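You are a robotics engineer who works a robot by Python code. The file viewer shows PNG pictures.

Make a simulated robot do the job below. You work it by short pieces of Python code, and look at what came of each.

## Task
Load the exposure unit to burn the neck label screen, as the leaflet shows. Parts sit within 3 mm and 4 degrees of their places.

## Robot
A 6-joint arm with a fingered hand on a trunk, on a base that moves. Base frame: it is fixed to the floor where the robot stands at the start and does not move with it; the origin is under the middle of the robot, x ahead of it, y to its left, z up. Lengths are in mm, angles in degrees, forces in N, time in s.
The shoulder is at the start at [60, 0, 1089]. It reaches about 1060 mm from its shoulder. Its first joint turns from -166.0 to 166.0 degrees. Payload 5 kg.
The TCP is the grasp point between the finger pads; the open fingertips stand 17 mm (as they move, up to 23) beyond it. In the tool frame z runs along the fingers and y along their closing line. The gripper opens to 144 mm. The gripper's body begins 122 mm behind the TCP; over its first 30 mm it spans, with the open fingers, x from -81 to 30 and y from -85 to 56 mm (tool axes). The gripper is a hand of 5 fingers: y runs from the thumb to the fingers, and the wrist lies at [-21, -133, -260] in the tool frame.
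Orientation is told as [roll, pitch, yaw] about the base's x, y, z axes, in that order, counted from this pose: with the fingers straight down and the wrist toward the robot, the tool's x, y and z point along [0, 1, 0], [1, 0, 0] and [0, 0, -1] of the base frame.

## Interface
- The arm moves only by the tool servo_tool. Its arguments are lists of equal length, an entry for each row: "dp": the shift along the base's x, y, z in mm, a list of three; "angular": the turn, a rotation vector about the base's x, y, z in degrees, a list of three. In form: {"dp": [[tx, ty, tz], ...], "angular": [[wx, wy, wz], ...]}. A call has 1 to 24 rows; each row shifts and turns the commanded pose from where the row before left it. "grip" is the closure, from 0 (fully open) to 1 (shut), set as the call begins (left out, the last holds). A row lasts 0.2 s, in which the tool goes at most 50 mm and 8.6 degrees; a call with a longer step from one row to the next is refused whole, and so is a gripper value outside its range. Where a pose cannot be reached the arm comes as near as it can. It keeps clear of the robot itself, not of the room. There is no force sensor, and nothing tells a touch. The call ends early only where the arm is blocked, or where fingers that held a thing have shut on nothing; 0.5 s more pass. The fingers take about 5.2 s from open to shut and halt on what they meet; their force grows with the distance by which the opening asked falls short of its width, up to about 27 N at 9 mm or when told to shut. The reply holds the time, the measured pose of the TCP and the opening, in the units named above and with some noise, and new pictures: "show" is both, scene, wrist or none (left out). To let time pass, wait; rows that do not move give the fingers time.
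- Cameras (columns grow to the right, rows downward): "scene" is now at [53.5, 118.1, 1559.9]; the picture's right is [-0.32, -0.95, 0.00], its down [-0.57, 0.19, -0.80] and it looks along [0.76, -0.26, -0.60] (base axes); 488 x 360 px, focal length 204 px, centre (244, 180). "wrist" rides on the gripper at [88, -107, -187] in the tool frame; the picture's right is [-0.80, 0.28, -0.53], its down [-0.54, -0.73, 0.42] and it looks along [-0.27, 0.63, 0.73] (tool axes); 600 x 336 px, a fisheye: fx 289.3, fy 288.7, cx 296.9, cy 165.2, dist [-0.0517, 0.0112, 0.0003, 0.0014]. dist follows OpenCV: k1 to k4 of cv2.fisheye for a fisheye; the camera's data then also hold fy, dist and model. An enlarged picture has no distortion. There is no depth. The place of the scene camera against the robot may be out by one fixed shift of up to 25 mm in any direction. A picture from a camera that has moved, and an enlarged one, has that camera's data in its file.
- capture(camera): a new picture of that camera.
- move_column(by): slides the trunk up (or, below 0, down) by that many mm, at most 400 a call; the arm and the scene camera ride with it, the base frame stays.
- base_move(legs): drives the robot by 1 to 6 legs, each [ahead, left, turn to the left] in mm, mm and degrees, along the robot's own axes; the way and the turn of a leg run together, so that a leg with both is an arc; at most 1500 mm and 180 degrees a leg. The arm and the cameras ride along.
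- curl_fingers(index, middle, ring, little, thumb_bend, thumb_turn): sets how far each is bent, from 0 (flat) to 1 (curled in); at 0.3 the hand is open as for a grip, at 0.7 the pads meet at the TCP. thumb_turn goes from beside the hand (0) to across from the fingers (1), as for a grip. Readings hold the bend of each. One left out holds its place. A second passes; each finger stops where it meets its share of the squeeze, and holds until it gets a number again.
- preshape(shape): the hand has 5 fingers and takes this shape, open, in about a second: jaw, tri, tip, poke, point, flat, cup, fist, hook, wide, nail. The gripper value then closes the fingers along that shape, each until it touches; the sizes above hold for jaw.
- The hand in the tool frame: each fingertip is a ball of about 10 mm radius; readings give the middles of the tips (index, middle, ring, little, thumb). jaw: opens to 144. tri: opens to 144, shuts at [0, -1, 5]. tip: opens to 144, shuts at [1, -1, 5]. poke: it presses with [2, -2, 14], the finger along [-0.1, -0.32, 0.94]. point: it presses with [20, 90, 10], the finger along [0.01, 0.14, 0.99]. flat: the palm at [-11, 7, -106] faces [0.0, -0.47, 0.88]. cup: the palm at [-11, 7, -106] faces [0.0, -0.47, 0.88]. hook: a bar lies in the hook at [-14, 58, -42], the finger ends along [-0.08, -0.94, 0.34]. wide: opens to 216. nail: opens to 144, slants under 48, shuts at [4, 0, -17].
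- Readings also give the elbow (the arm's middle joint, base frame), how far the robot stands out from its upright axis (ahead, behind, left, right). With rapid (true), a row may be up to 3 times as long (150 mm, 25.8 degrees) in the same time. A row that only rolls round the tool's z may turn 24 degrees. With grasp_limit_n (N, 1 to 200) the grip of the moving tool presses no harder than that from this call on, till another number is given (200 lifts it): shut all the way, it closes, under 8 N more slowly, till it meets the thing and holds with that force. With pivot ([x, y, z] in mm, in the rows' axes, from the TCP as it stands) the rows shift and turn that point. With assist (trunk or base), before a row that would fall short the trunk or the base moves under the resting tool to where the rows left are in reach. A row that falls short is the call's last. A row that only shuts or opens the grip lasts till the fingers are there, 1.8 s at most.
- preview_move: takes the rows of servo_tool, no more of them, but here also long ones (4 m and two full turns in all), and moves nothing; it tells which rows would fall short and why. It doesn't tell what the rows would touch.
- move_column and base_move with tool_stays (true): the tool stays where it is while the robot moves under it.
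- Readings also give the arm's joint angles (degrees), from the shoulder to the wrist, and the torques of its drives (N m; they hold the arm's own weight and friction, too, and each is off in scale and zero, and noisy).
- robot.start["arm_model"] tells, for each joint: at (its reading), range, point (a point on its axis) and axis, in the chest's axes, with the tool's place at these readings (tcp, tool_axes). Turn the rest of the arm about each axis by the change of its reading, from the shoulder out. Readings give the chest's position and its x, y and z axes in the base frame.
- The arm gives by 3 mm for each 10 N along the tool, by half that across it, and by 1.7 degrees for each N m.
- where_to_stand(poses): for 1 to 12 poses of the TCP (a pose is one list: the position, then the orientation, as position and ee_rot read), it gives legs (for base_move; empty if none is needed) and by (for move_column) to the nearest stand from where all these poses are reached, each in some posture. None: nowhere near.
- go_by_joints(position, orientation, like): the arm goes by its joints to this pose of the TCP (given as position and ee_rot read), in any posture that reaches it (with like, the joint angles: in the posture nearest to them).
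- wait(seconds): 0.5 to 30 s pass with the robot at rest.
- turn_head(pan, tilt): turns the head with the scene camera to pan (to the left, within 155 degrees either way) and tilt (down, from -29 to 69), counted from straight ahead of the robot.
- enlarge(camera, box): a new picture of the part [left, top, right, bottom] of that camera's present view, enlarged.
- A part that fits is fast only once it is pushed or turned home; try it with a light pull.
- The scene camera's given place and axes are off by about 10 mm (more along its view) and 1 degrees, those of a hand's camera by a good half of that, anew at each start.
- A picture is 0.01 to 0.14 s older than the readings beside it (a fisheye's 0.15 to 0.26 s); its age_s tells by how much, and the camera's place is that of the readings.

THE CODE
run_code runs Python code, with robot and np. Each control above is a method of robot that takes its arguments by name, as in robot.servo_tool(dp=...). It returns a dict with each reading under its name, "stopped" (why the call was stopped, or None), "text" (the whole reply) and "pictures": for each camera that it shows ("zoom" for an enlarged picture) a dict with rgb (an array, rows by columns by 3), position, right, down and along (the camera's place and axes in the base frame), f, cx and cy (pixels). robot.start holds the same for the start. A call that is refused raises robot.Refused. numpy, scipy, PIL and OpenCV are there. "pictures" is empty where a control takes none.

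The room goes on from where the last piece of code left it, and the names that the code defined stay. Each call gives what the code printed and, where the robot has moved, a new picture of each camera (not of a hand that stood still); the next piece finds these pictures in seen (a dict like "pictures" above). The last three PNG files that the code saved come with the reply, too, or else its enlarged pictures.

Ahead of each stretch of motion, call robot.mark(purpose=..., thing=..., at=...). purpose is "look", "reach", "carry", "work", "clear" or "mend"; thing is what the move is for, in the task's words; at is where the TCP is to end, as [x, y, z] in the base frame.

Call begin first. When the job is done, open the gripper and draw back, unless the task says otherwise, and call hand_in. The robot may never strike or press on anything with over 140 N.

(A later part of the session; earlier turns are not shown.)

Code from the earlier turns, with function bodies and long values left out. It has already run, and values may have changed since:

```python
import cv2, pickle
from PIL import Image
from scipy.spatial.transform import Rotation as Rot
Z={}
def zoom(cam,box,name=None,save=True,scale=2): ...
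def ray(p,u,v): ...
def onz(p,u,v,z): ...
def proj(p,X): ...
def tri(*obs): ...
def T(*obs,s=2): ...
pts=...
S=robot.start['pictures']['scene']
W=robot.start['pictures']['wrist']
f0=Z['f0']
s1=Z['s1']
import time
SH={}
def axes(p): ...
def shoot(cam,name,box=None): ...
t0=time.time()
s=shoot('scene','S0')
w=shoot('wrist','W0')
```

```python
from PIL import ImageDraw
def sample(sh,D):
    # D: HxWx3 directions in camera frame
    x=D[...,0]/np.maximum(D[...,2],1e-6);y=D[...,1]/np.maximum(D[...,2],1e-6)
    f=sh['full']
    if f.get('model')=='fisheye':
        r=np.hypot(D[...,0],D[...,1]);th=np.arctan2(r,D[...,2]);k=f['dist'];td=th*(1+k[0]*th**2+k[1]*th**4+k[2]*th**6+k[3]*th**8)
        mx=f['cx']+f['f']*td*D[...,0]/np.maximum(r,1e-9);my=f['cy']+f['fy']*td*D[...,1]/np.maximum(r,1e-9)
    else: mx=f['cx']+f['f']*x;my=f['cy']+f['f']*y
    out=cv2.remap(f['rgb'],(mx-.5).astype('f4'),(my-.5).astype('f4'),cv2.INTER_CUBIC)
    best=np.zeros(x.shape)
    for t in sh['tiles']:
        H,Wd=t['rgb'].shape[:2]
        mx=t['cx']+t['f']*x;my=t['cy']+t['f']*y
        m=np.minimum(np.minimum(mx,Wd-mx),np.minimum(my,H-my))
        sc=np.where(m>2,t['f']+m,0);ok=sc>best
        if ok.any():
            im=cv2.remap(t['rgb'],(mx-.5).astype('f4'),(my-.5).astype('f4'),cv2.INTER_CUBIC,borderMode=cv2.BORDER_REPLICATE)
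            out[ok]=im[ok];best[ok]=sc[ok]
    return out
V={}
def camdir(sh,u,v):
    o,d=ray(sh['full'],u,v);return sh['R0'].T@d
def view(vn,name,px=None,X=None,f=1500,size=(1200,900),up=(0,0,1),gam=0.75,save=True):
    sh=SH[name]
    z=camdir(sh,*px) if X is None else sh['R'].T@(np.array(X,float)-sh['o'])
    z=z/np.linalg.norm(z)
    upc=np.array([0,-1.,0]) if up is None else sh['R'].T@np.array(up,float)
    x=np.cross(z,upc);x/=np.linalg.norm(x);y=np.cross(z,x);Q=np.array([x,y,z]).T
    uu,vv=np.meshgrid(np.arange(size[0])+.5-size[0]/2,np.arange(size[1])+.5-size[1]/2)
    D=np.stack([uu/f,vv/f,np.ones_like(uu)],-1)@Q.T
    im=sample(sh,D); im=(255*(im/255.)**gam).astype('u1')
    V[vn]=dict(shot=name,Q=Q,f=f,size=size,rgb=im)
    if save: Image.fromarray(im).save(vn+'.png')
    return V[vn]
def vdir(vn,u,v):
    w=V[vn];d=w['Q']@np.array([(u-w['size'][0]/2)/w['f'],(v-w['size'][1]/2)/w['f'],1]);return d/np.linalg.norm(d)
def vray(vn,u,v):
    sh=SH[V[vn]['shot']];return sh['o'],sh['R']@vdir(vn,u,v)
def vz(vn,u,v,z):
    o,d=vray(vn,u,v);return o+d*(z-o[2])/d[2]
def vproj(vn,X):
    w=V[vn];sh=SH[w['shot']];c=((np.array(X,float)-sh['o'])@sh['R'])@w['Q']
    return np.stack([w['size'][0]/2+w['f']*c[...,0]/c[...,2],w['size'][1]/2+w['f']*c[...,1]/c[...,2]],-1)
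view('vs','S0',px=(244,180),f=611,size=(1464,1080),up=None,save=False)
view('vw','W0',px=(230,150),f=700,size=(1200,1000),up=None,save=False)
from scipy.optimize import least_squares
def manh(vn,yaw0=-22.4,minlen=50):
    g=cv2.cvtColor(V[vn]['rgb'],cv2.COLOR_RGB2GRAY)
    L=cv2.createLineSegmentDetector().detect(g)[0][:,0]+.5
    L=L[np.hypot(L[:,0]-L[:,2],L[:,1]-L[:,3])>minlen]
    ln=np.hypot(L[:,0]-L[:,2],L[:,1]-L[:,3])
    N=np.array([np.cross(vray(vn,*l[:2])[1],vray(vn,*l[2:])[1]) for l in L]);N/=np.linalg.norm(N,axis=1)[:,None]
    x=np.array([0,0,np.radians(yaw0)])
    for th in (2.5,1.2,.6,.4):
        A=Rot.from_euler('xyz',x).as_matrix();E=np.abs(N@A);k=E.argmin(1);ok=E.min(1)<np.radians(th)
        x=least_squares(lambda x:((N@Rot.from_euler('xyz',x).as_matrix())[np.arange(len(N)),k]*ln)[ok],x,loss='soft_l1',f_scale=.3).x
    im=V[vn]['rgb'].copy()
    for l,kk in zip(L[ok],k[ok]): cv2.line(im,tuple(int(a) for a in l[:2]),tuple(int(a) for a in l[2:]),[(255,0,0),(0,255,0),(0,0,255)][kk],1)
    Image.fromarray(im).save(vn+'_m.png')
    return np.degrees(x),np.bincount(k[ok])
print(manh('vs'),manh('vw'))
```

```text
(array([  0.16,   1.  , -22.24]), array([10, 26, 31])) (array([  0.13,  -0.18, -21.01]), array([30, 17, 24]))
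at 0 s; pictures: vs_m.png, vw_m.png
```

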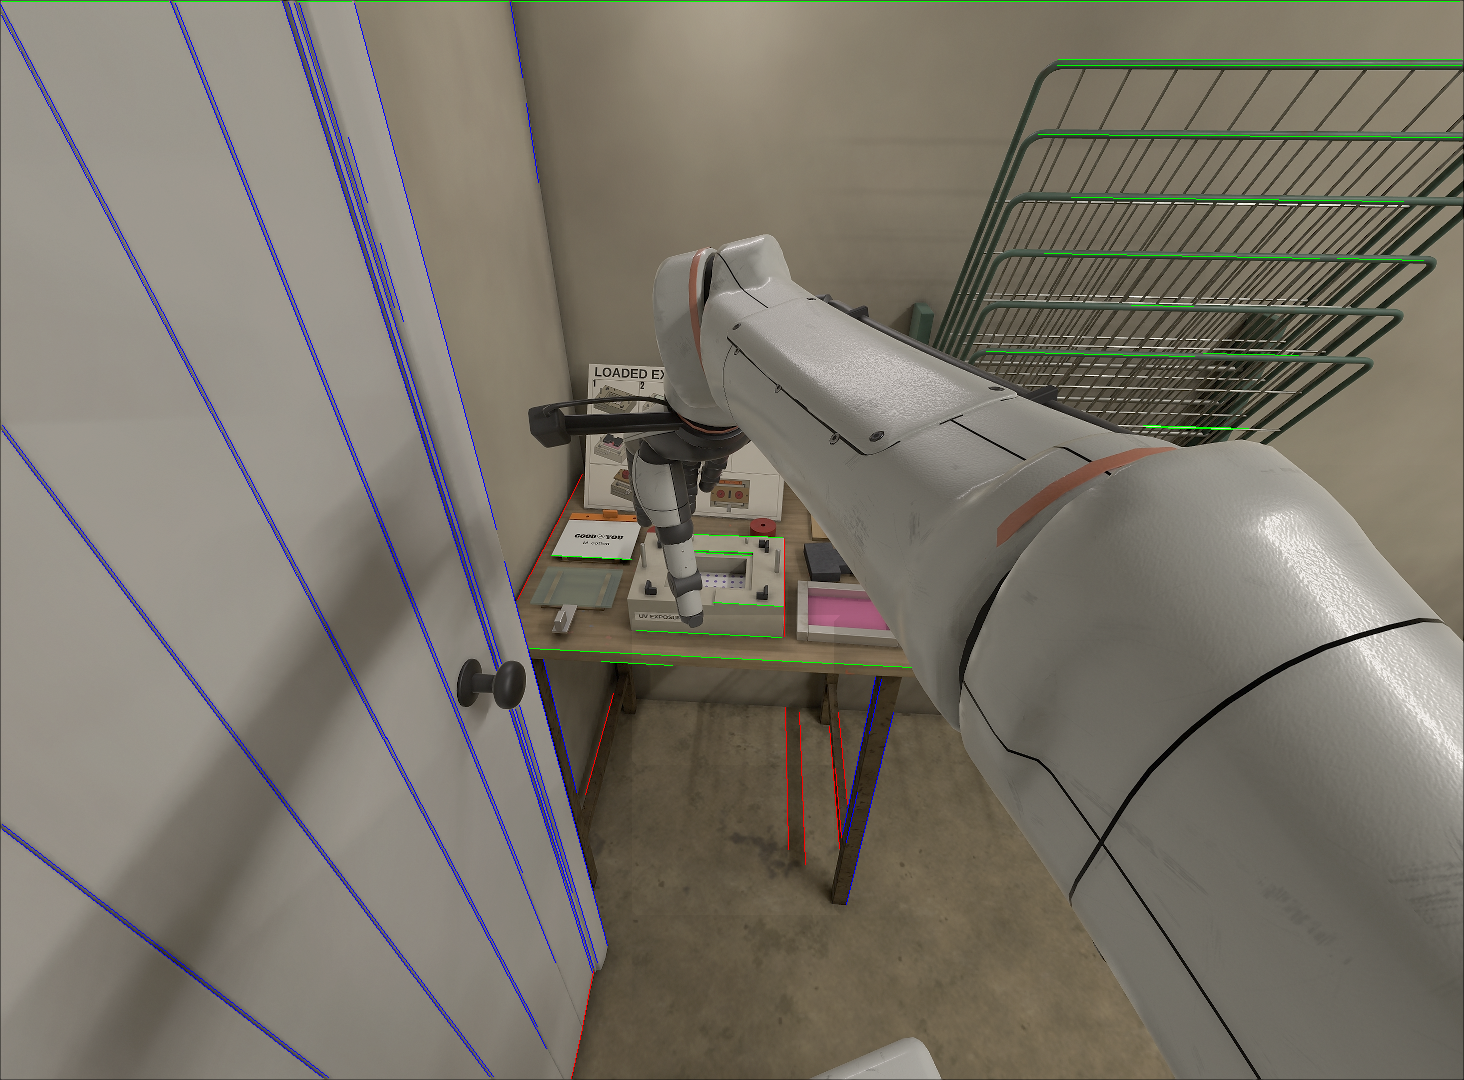

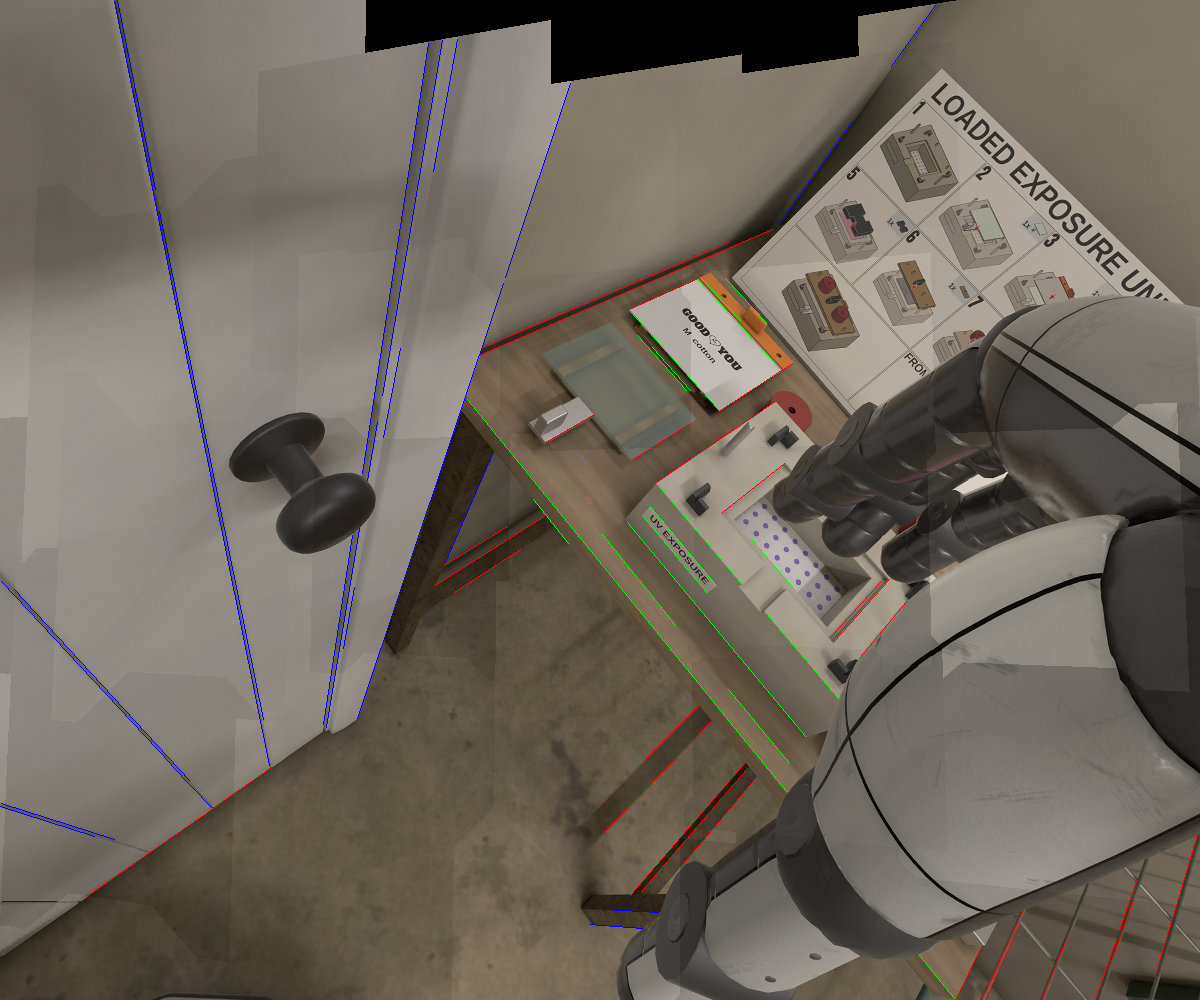

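```python
YAW=-21.4
Rt=Rot.from_euler('z',YAW,degrees=True).as_matrix()
def t2b(p): return np.array(p,float)@Rt.T
def b2t(p): return np.array(p,float)@Rt
Cs=Rt@Rot.from_euler('xyz',[.16,1.0,-22.24],degrees=True).as_matrix().T
Cw=Rt@Rot.from_euler('xyz',[.13,-.18,-21.01],degrees=True).as_matrix().T
def cor(p,C):
    q=dict(p)
    for k in ('right','down','along'): q[k]=C@p[k]
    return q
a0=cor(Z['s0'],Cs);b0=cor(Z['w0'],Cw);ff=cor(Z['f0'],Cs);WW=cor(W,Cw)
for k,(a,b) in pts.items():
    X,e=tri((a0,a[0]/2,a[1]/2),(b0,b[0]/2,b[1]/2));print(k,b2t(X),e)
for k,(u,v) in {'frame':(266,535),'frame2':(258,565),'door':(247,568),'door2':(214,718),'legFR':(593,470),'legBR':(572,217),'legBL':(298,202),'legFL':(248,447),'wall1':(310,184),'wall2':(735,205)}.items(): print(k,b2t(onz(ff,u/2,v/2,0)))
for k,(u,v) in {'legFR':(583,757),'legFL':(378,528),'frame':(352,588),'door':(325,601),'door2':(80,805)}.items(): print('W',k,b2t(onz(WW,u/2.5,v/2.5,0)))
for z in (740,760,780):
    print(z,b2t(onz(ff,155/2,112/2,z)),b2t(onz(ff,692/2,138/2,z)),b2t(onz(WW,890/2.5,782/2.5,z)))
print('knob',b2t(tri((ff,127/2,161/2),(WW,313/2.5,388/2.5))[0]))
AM=robot.start['arm_model'];JI=[0,1,3,4,5,6]
def fk(q,allp=False):
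    R=np.eye(3);t=np.zeros(3);P=[]
    for i in JI:
        a=np.array(AM['axis'][i]);a/=np.linalg.norm(a);p=np.array(AM['point'][i])
        P.append(R@p+t)
        Ri=Rot.from_rotvec(a*np.radians(q[i]-AM['at'][i])).as_matrix()
        t=t+R@(p-Ri@p);R=R@Ri
    out=(R@np.array(AM['tcp'])+t,R@np.array(AM['tool_axes']).T)
    return out+(np.array(P),) if allp else out
RD=np.array([[0,1,0],[1,0,0],[0,0,-1.]]).T
def rpy2R(e): return Rot.from_euler('xyz',e,degrees=True).as_matrix()@RD
def R2rpy(R): return Rot.from_matrix(R@RD.T).as_euler('xyz',degrees=True)
def ik(p,R,chest,head,q0):
    Rc=Rot.from_euler('z',head,degrees=True).as_matrix()
    pl=Rc.T@(np.array(p)-chest);Rl=Rc.T@R
    def full(x):
        q=np.zeros(7);q[JI]=x;return q
    def res(x):
        a,b=fk(full(x));return np.r_[a-pl,300*Rot.from_matrix(b@Rl.T).as_rotvec()]
    lo=np.array(AM['range'])[JI,0];hi=np.array(AM['range'])[JI,1]
    s=least_squares(res,np.clip(np.array(q0)[JI],lo+.1,hi-.1),bounds=(lo,hi))
    q=full(s.x);return q,np.linalg.norm(s.fun),fk(q,True)[2]@Rc.T+chest
```

```text
glassFL [823.06 541.37 809.65] [3.6, 3.6]
glassBL [924.91 538.88 816.69] [4.8, 4.8]
glassBR [892.47 379.78 846.84] [5.3, 5.3]
glassFR [795.75 380.96 838.42] [5.9, 5.9]
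filmFL [976.02 549.89 803.92] [4.6, 4.6]
filmFR [928.94 373.31 844.85] [5.8, 5.8]
hole1 [1101.94  504.32  821.21] [5.5, 5.5]
hole2 [1030.07  383.38  872.56] [5.7, 5.7]
unitFL [749.37 337.31 900.96] [6.1, 6.1]
unitFLb [745.6  335.98 834.57] [6.6, 6.6]
dowLtop [818.71 321.09 964.25] [5.9, 5.9]
dowLbot [822.73 321.9  913.43] [6.3, 6.3]
spot [733.57 373.38 826.69] [5.5, 5.5]
blue [761.08 410.59 823.97] [5.3, 5.3]
tabFR [733.25 443.79 833.01] [4.3, 4.3]
tabFL [732.5  469.04 833.49] [4.7, 4.7]
frame [571.26 438.68   0.  ]
frame2 [529.38 441.77   0.  ]
door [524.31 457.93   0.  ]
door2 [343.8  459.87   0.  ]
legFR [702.66 -92.63   0.  ]
legBR [1222.02  -89.04    0.  ]
legBL [1223.31  515.71    0.  ]
legFL [702.68 500.17   0.  ]
wall1 [1274.66  498.39   -0.  ]
wall2 [1277.63 -451.99    0.  ]
W legFR [ 724.74 -102.25    0.  ]
W legFL [713.06 498.29   0.  ]
W frame [594.06 436.16   0.  ]
W door [533.25 448.18   0.  ]
W door2 [-151.11  446.32    0.  ]
740 [776.47 545.98 740.  ] [ 776.46 -144.15  740.  ] [ 760.34 -215.75  740.  ]
760 [757.7  535.82 760.  ] [ 757.69 -137.48  760.  ] [ 747.99 -201.17  760.  ]
780 [738.92 525.66 780.  ] [ 738.91 -130.8   780.  ] [ 735.64 -186.59  780.  ]
knob [475.49 414.03 999.91]
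at 0 s; pictures: none, as the robot has not moved
```

```python
poses={'glass':((745,457,860),90),'glassP':((735,215,920),90),'film':((1080,445,850),0),'filmP':((925,215,915),0),'screen':((800,-20,840),0),'screenP':((830,215,915),0),'foam':((940,-30,840),0),'board90':((1080,-50,860),90),'board0':((1080,-50,860),0),'board-90':((1080,-50,860),-90),'boardP':((830,215,970),90),'boardP-90':((830,215,970),-90),'w':((1020,340,850),0),'wP':((830,170,1000),0)}
for st,hd,dz in [((330,70),YAW,0),((300,70),YAW,0),((330,70),YAW,-120)]:
    ch=t2b([*st,1087.5+dz]);print(st,hd,dz)
    for k,(p,y) in poses.items():
        q,e,P=ik(t2b(p),rpy2R([0,0,YAW+y]),ch,hd,AM['at']);print('  ',k,q.round(0),round(e,1),'elbow',b2t(P[2]).round(0))
```

```text
(330, 70) -21.4 0
   glass [ -34.   20.    0.  119.   52.   40. -118.] 0.0 elbow [ 521.  158. 1407.]
   glassP [  -2.    1.    0.  133.   30.   64. -137.] 0.0 elbow [ 437.   71. 1440.]
   film [-32.  49.   0.  73. -48.  37.  51.] 0.0 elbow [ 635.  225. 1293.]
   filmP [-17.  10.   0. 124. -49.  17.  53.] 0.0 elbow [ 482.   98. 1430.]
   screen [  22.    4.    0.  147.  109.   16. -135.] 0.0 elbow [ 448.   46. 1438.]
   screenP [-22.  -3.   0. 139. -60.  18.  68.] 0.0 elbow [ 406.   76. 1443.]
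   foam [  16.   20.    0.  123.   83.   11. -102.] 0.0 elbow [ 542.   25. 1406.]
   board90 [  20.   70.    0.   32.   -2.  112. -149.] 0.0 elbow [ 716.  -46. 1170.]
   board0 [ 14.  35.   0.  95.  27.  19. -47.] 0.0 elbow [ 618.   12. 1355.]
   board-90 [ -1.  49.   0.  70. -63.  80.  87.] 0.0 elbow [ 683.   75. 1289.]
   boardP [  -2.   10.    0.  114.   22.   73. -132.] 0.0 elbow [ 490.   72. 1429.]
   boardP-90 [-34.  16.   0. 106. -60.  98. 105.] 0.0 elbow [ 503.  145. 1417.]
   w [-27.  34.   0.  99. -57.  24.  65.] 0.0 elbow [ 594.  172. 1360.]
   wP [-14. -15.   0. 136. -29.  28.  24.] 0.0 elbow [ 337.   56. 1440.]
(300, 70) -21.4 0
   glass [ -32.   23.    0.  115.   49.   42. -117.] 0.0 elbow [ 508.  162. 1398.]
   glassP [  -2.    6.    0.  128.   29.   65. -137.] 0.0 elbow [ 433.   72. 1436.]
   film [-31.  53.   0.  65. -44.  39.  45.] 0.0 elbow [ 621.  227. 1270.]
   filmP [-16.  13.   0. 119. -44.  17.  47.] 0.0 elbow [ 475.  103. 1423.]
   screen [  20.    7.    0.  142.  108.   15. -132.] 0.0 elbow [ 439.   41. 1434.]
   screenP [-20.   1.   0. 135. -58.  17.  64.] 0.0 elbow [ 401.   85. 1441.]
   foam [ 15.  23.   0. 118.  72.  11. -89.] 0.0 elbow [ 530.   23. 1397.]
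   board90 [  19.   81.    0.   12.   -6.  120. -148.] 11.9 elbow [ 696.  -46. 1103.]
   board0 [ 13.  39.   0.  88.  21.  21. -41.] 0.0 elbow [ 606.   10. 1337.]
   board-90 [ -1.  55.   0.  60. -64.  84.  82.] 0.0 elbow [ 671.   76. 1260.]
   boardP [  -1.   15.    0.  108.   21.   75. -131.] 0.0 elbow [ 486.   73. 1420.]
   boardP-90 [-32.  20.   0. 101. -61.  99. 102.] 0.0 elbow [ 493.  152. 1407.]
   w [-25.  37.   0.  93. -51.  25.  58.] 0.0 elbow [ 581.  174. 1346.]
   wP [-13. -10.   0. 132. -27.  27.  23.] 0.0 elbow [ 337.   64. 1443.]
(330, 70) -21.4 -120
   glass [ -34.    8.    0.  115.   32.   51. -100.] 0.0 elbow [ 464.  120. 1312.]
   glassP [  -2.   -9.    0.  125.   17.   81. -128.] 0.0 elbow [ 370.   69. 1323.]
   film [-32.  41.   0.  69. -42.  49.  37.] 0.0 elbow [ 609.  209. 1210.]
   filmP [-17.  -1.   0. 117. -30.  34.  24.] 0.0 elbow [ 424.   80. 1322.]
   screen [ 22. -14.   0. 142.  31.  25. -60.] 0.0 elbow [ 343.   88. 1320.]
   screenP [-22. -15.   0. 131. -35.  37.  31.] 0.0 elbow [ 339.   49. 1319.]
   foam [ 16.   7.   0. 120.  24.  23. -47.] 0.0 elbow [ 468.   47. 1314.]
   board90 [  20.   72.    0.   12.  -14.  135. -153.] 1.9 elbow [ 718.  -47. 1038.]
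   board0 [ 14.  26.   0.  91.  10.  33. -36.] 0.0 elbow [ 574.   23. 1269.]
   board-90 [ -1.  42.   0.  65. -66.  92.  74.] 0.0 elbow [ 655.   75. 1204.]
   boardP [  -2.    3.    0.  105.   12.   89. -126.] 0.0 elbow [ 449.   71. 1319.]
   boardP-90 [-34.  10.   0.  97. -70. 117.  87.] 0.0 elbow [ 472.  124. 1310.]
   w [-27.  24.   0.  95. -41.  36.  41.] 0.0 elbow [ 549.  149. 1276.]
   wP [-14. -21.   0. 124. -26.  49.   9.] 0.0 elbow [ 301.   47. 1312.]
at 0 s; pictures: none, as the robot has not moved
```

```python
LOG=[]
def show(r):
    global last
    last=r;LOG.append({k:v for k,v in r.items() if k!='pictures'})
    print('stop',r['stopped'],'t',r['t'],'pos',r['position'],'tab',b2t(r['position']).round(1),'rot',r['ee_rot'],'w',r['width'],r['shape'])
    print('  q',r['joint angles'],'tq',r['joint torques'],'chest',r['chest position'],'base',r['robot x, y, heading'])
    print('  tips',r['fingertips'],'bend',r['bend'])
    return r
robot.mark(purpose='reach',thing='glass plate on the table with the exposure unit',at=t2b([877,80,1193]).tolist())
r=show(robot.base_move(legs=[[347,-2,-21.7]]))
```

```text
stop None t 2.3 pos [851.9, -242.8, 1195.1] tab [ 881.8   84.8 1195.1] rot [0.0, 0.1, -21.0] w 143.8 jaw
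  q [1.0, -17.1, 0.0, 110.2, -14.8, 58.4, -17.0] tq [-0.17, -12.7, 0.46, -17.66, -0.04, -1.98, 0.06] chest [345.5, -66.1, 1089.2] base [345.2, -65.0, -21.0]
  tips [[8.7, 81.2, 5.2], [-15.9, 82.5, 5.1], [-39.8, 82.2, -0.1], [-60.8, 79.8, -26.2], [1.0, -82.3, 2.8]] bend [0.3, 0.3, 0.3, 0.3, 0.3, 0.97]
at 2 s; pictures: scene, wrist
```

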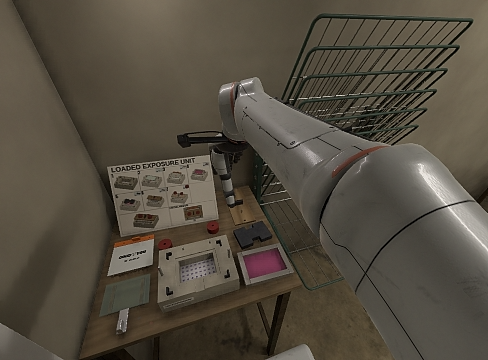

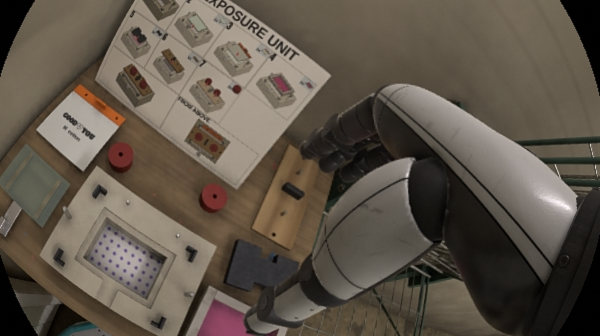

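```python
shoot('scene','S1',[70,145,310,360]);SH['S1']['st']=LOG[-1]
shoot('wrist','W1',[0,0,390,336]);SH['W1']['st']=LOG[-1]
SH['S0']['st']=SH['W0']['st']={k:v for k,v in robot.start.items() if k!='pictures'}
view('leaf','W1',px=(205,75),f=1500,size=(1400,1100))
view('s1all','S1',px=(190,255),f=1300,size=(1400,1100))
view('w1all','W1',px=(140,215),f=900,size=(1500,1100))
```

```text
at 2 s; pictures: leaf.png, s1all.png, w1all.png
```

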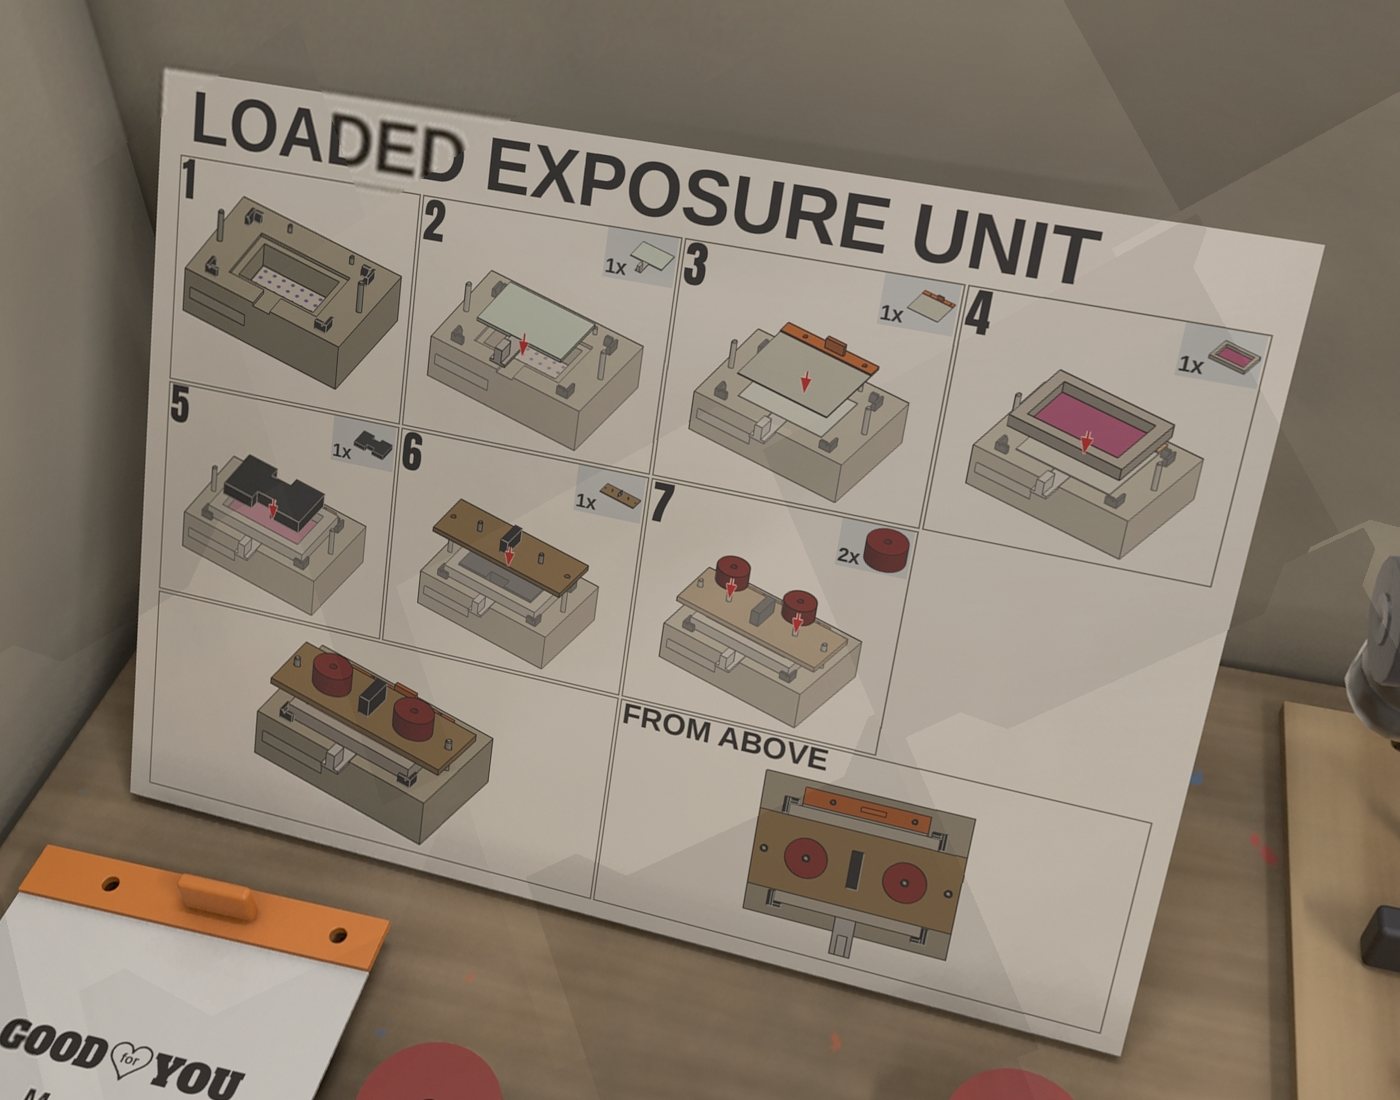

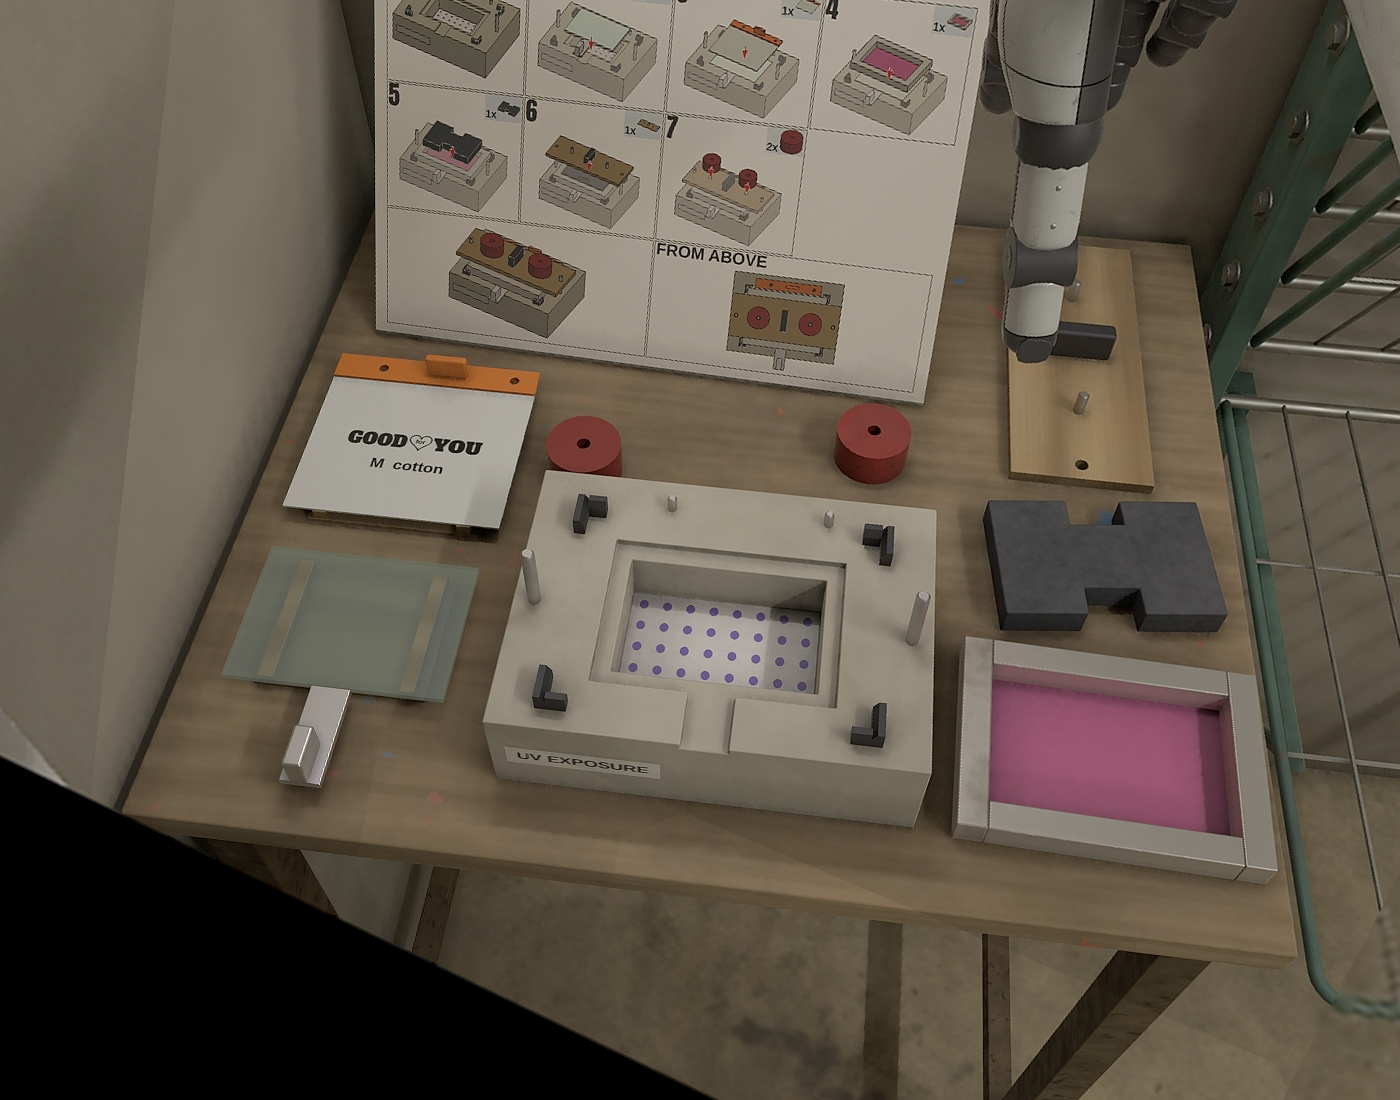

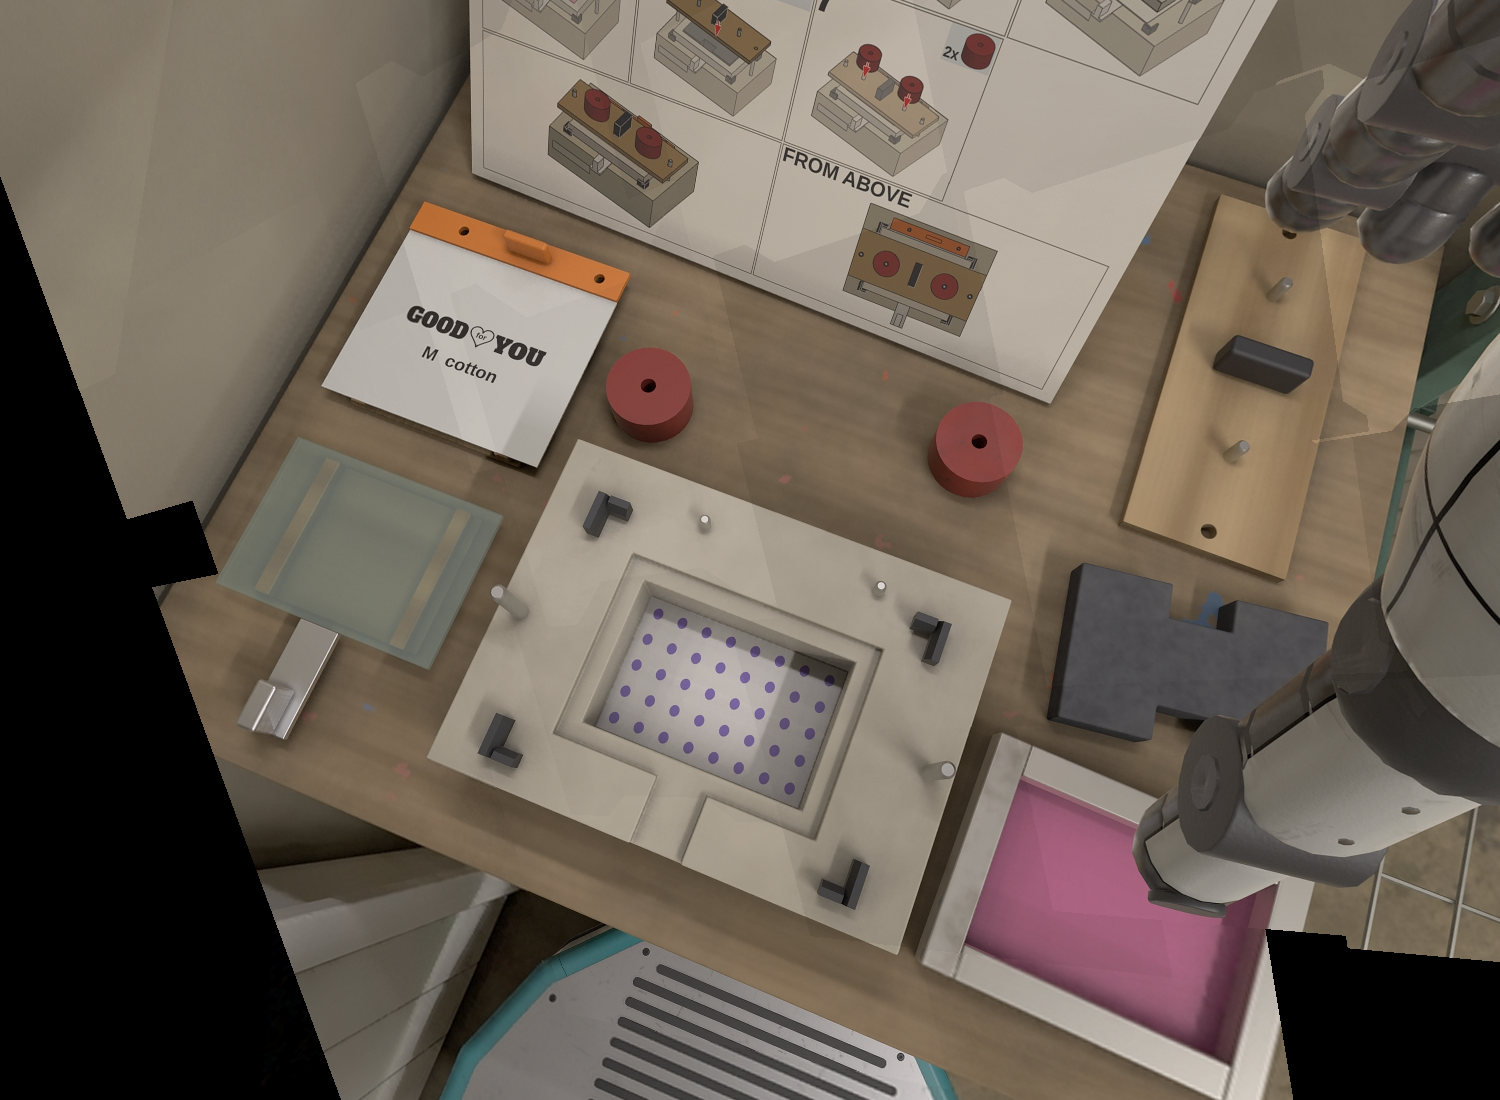

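```python
UP=t2b([1,0,0])
view('s1u','S1',px=(197,275),f=2900,size=(1300,1000),up=UP)
view('w1u','W1',px=(126,252),f=1900,size=(1300,1000),up=UP)
view('w0u','W0',px=(270,140),f=2000,size=(1300,1000),up=UP)
```

```text
at 2 s; pictures: s1u.png, w1u.png, w0u.png
```

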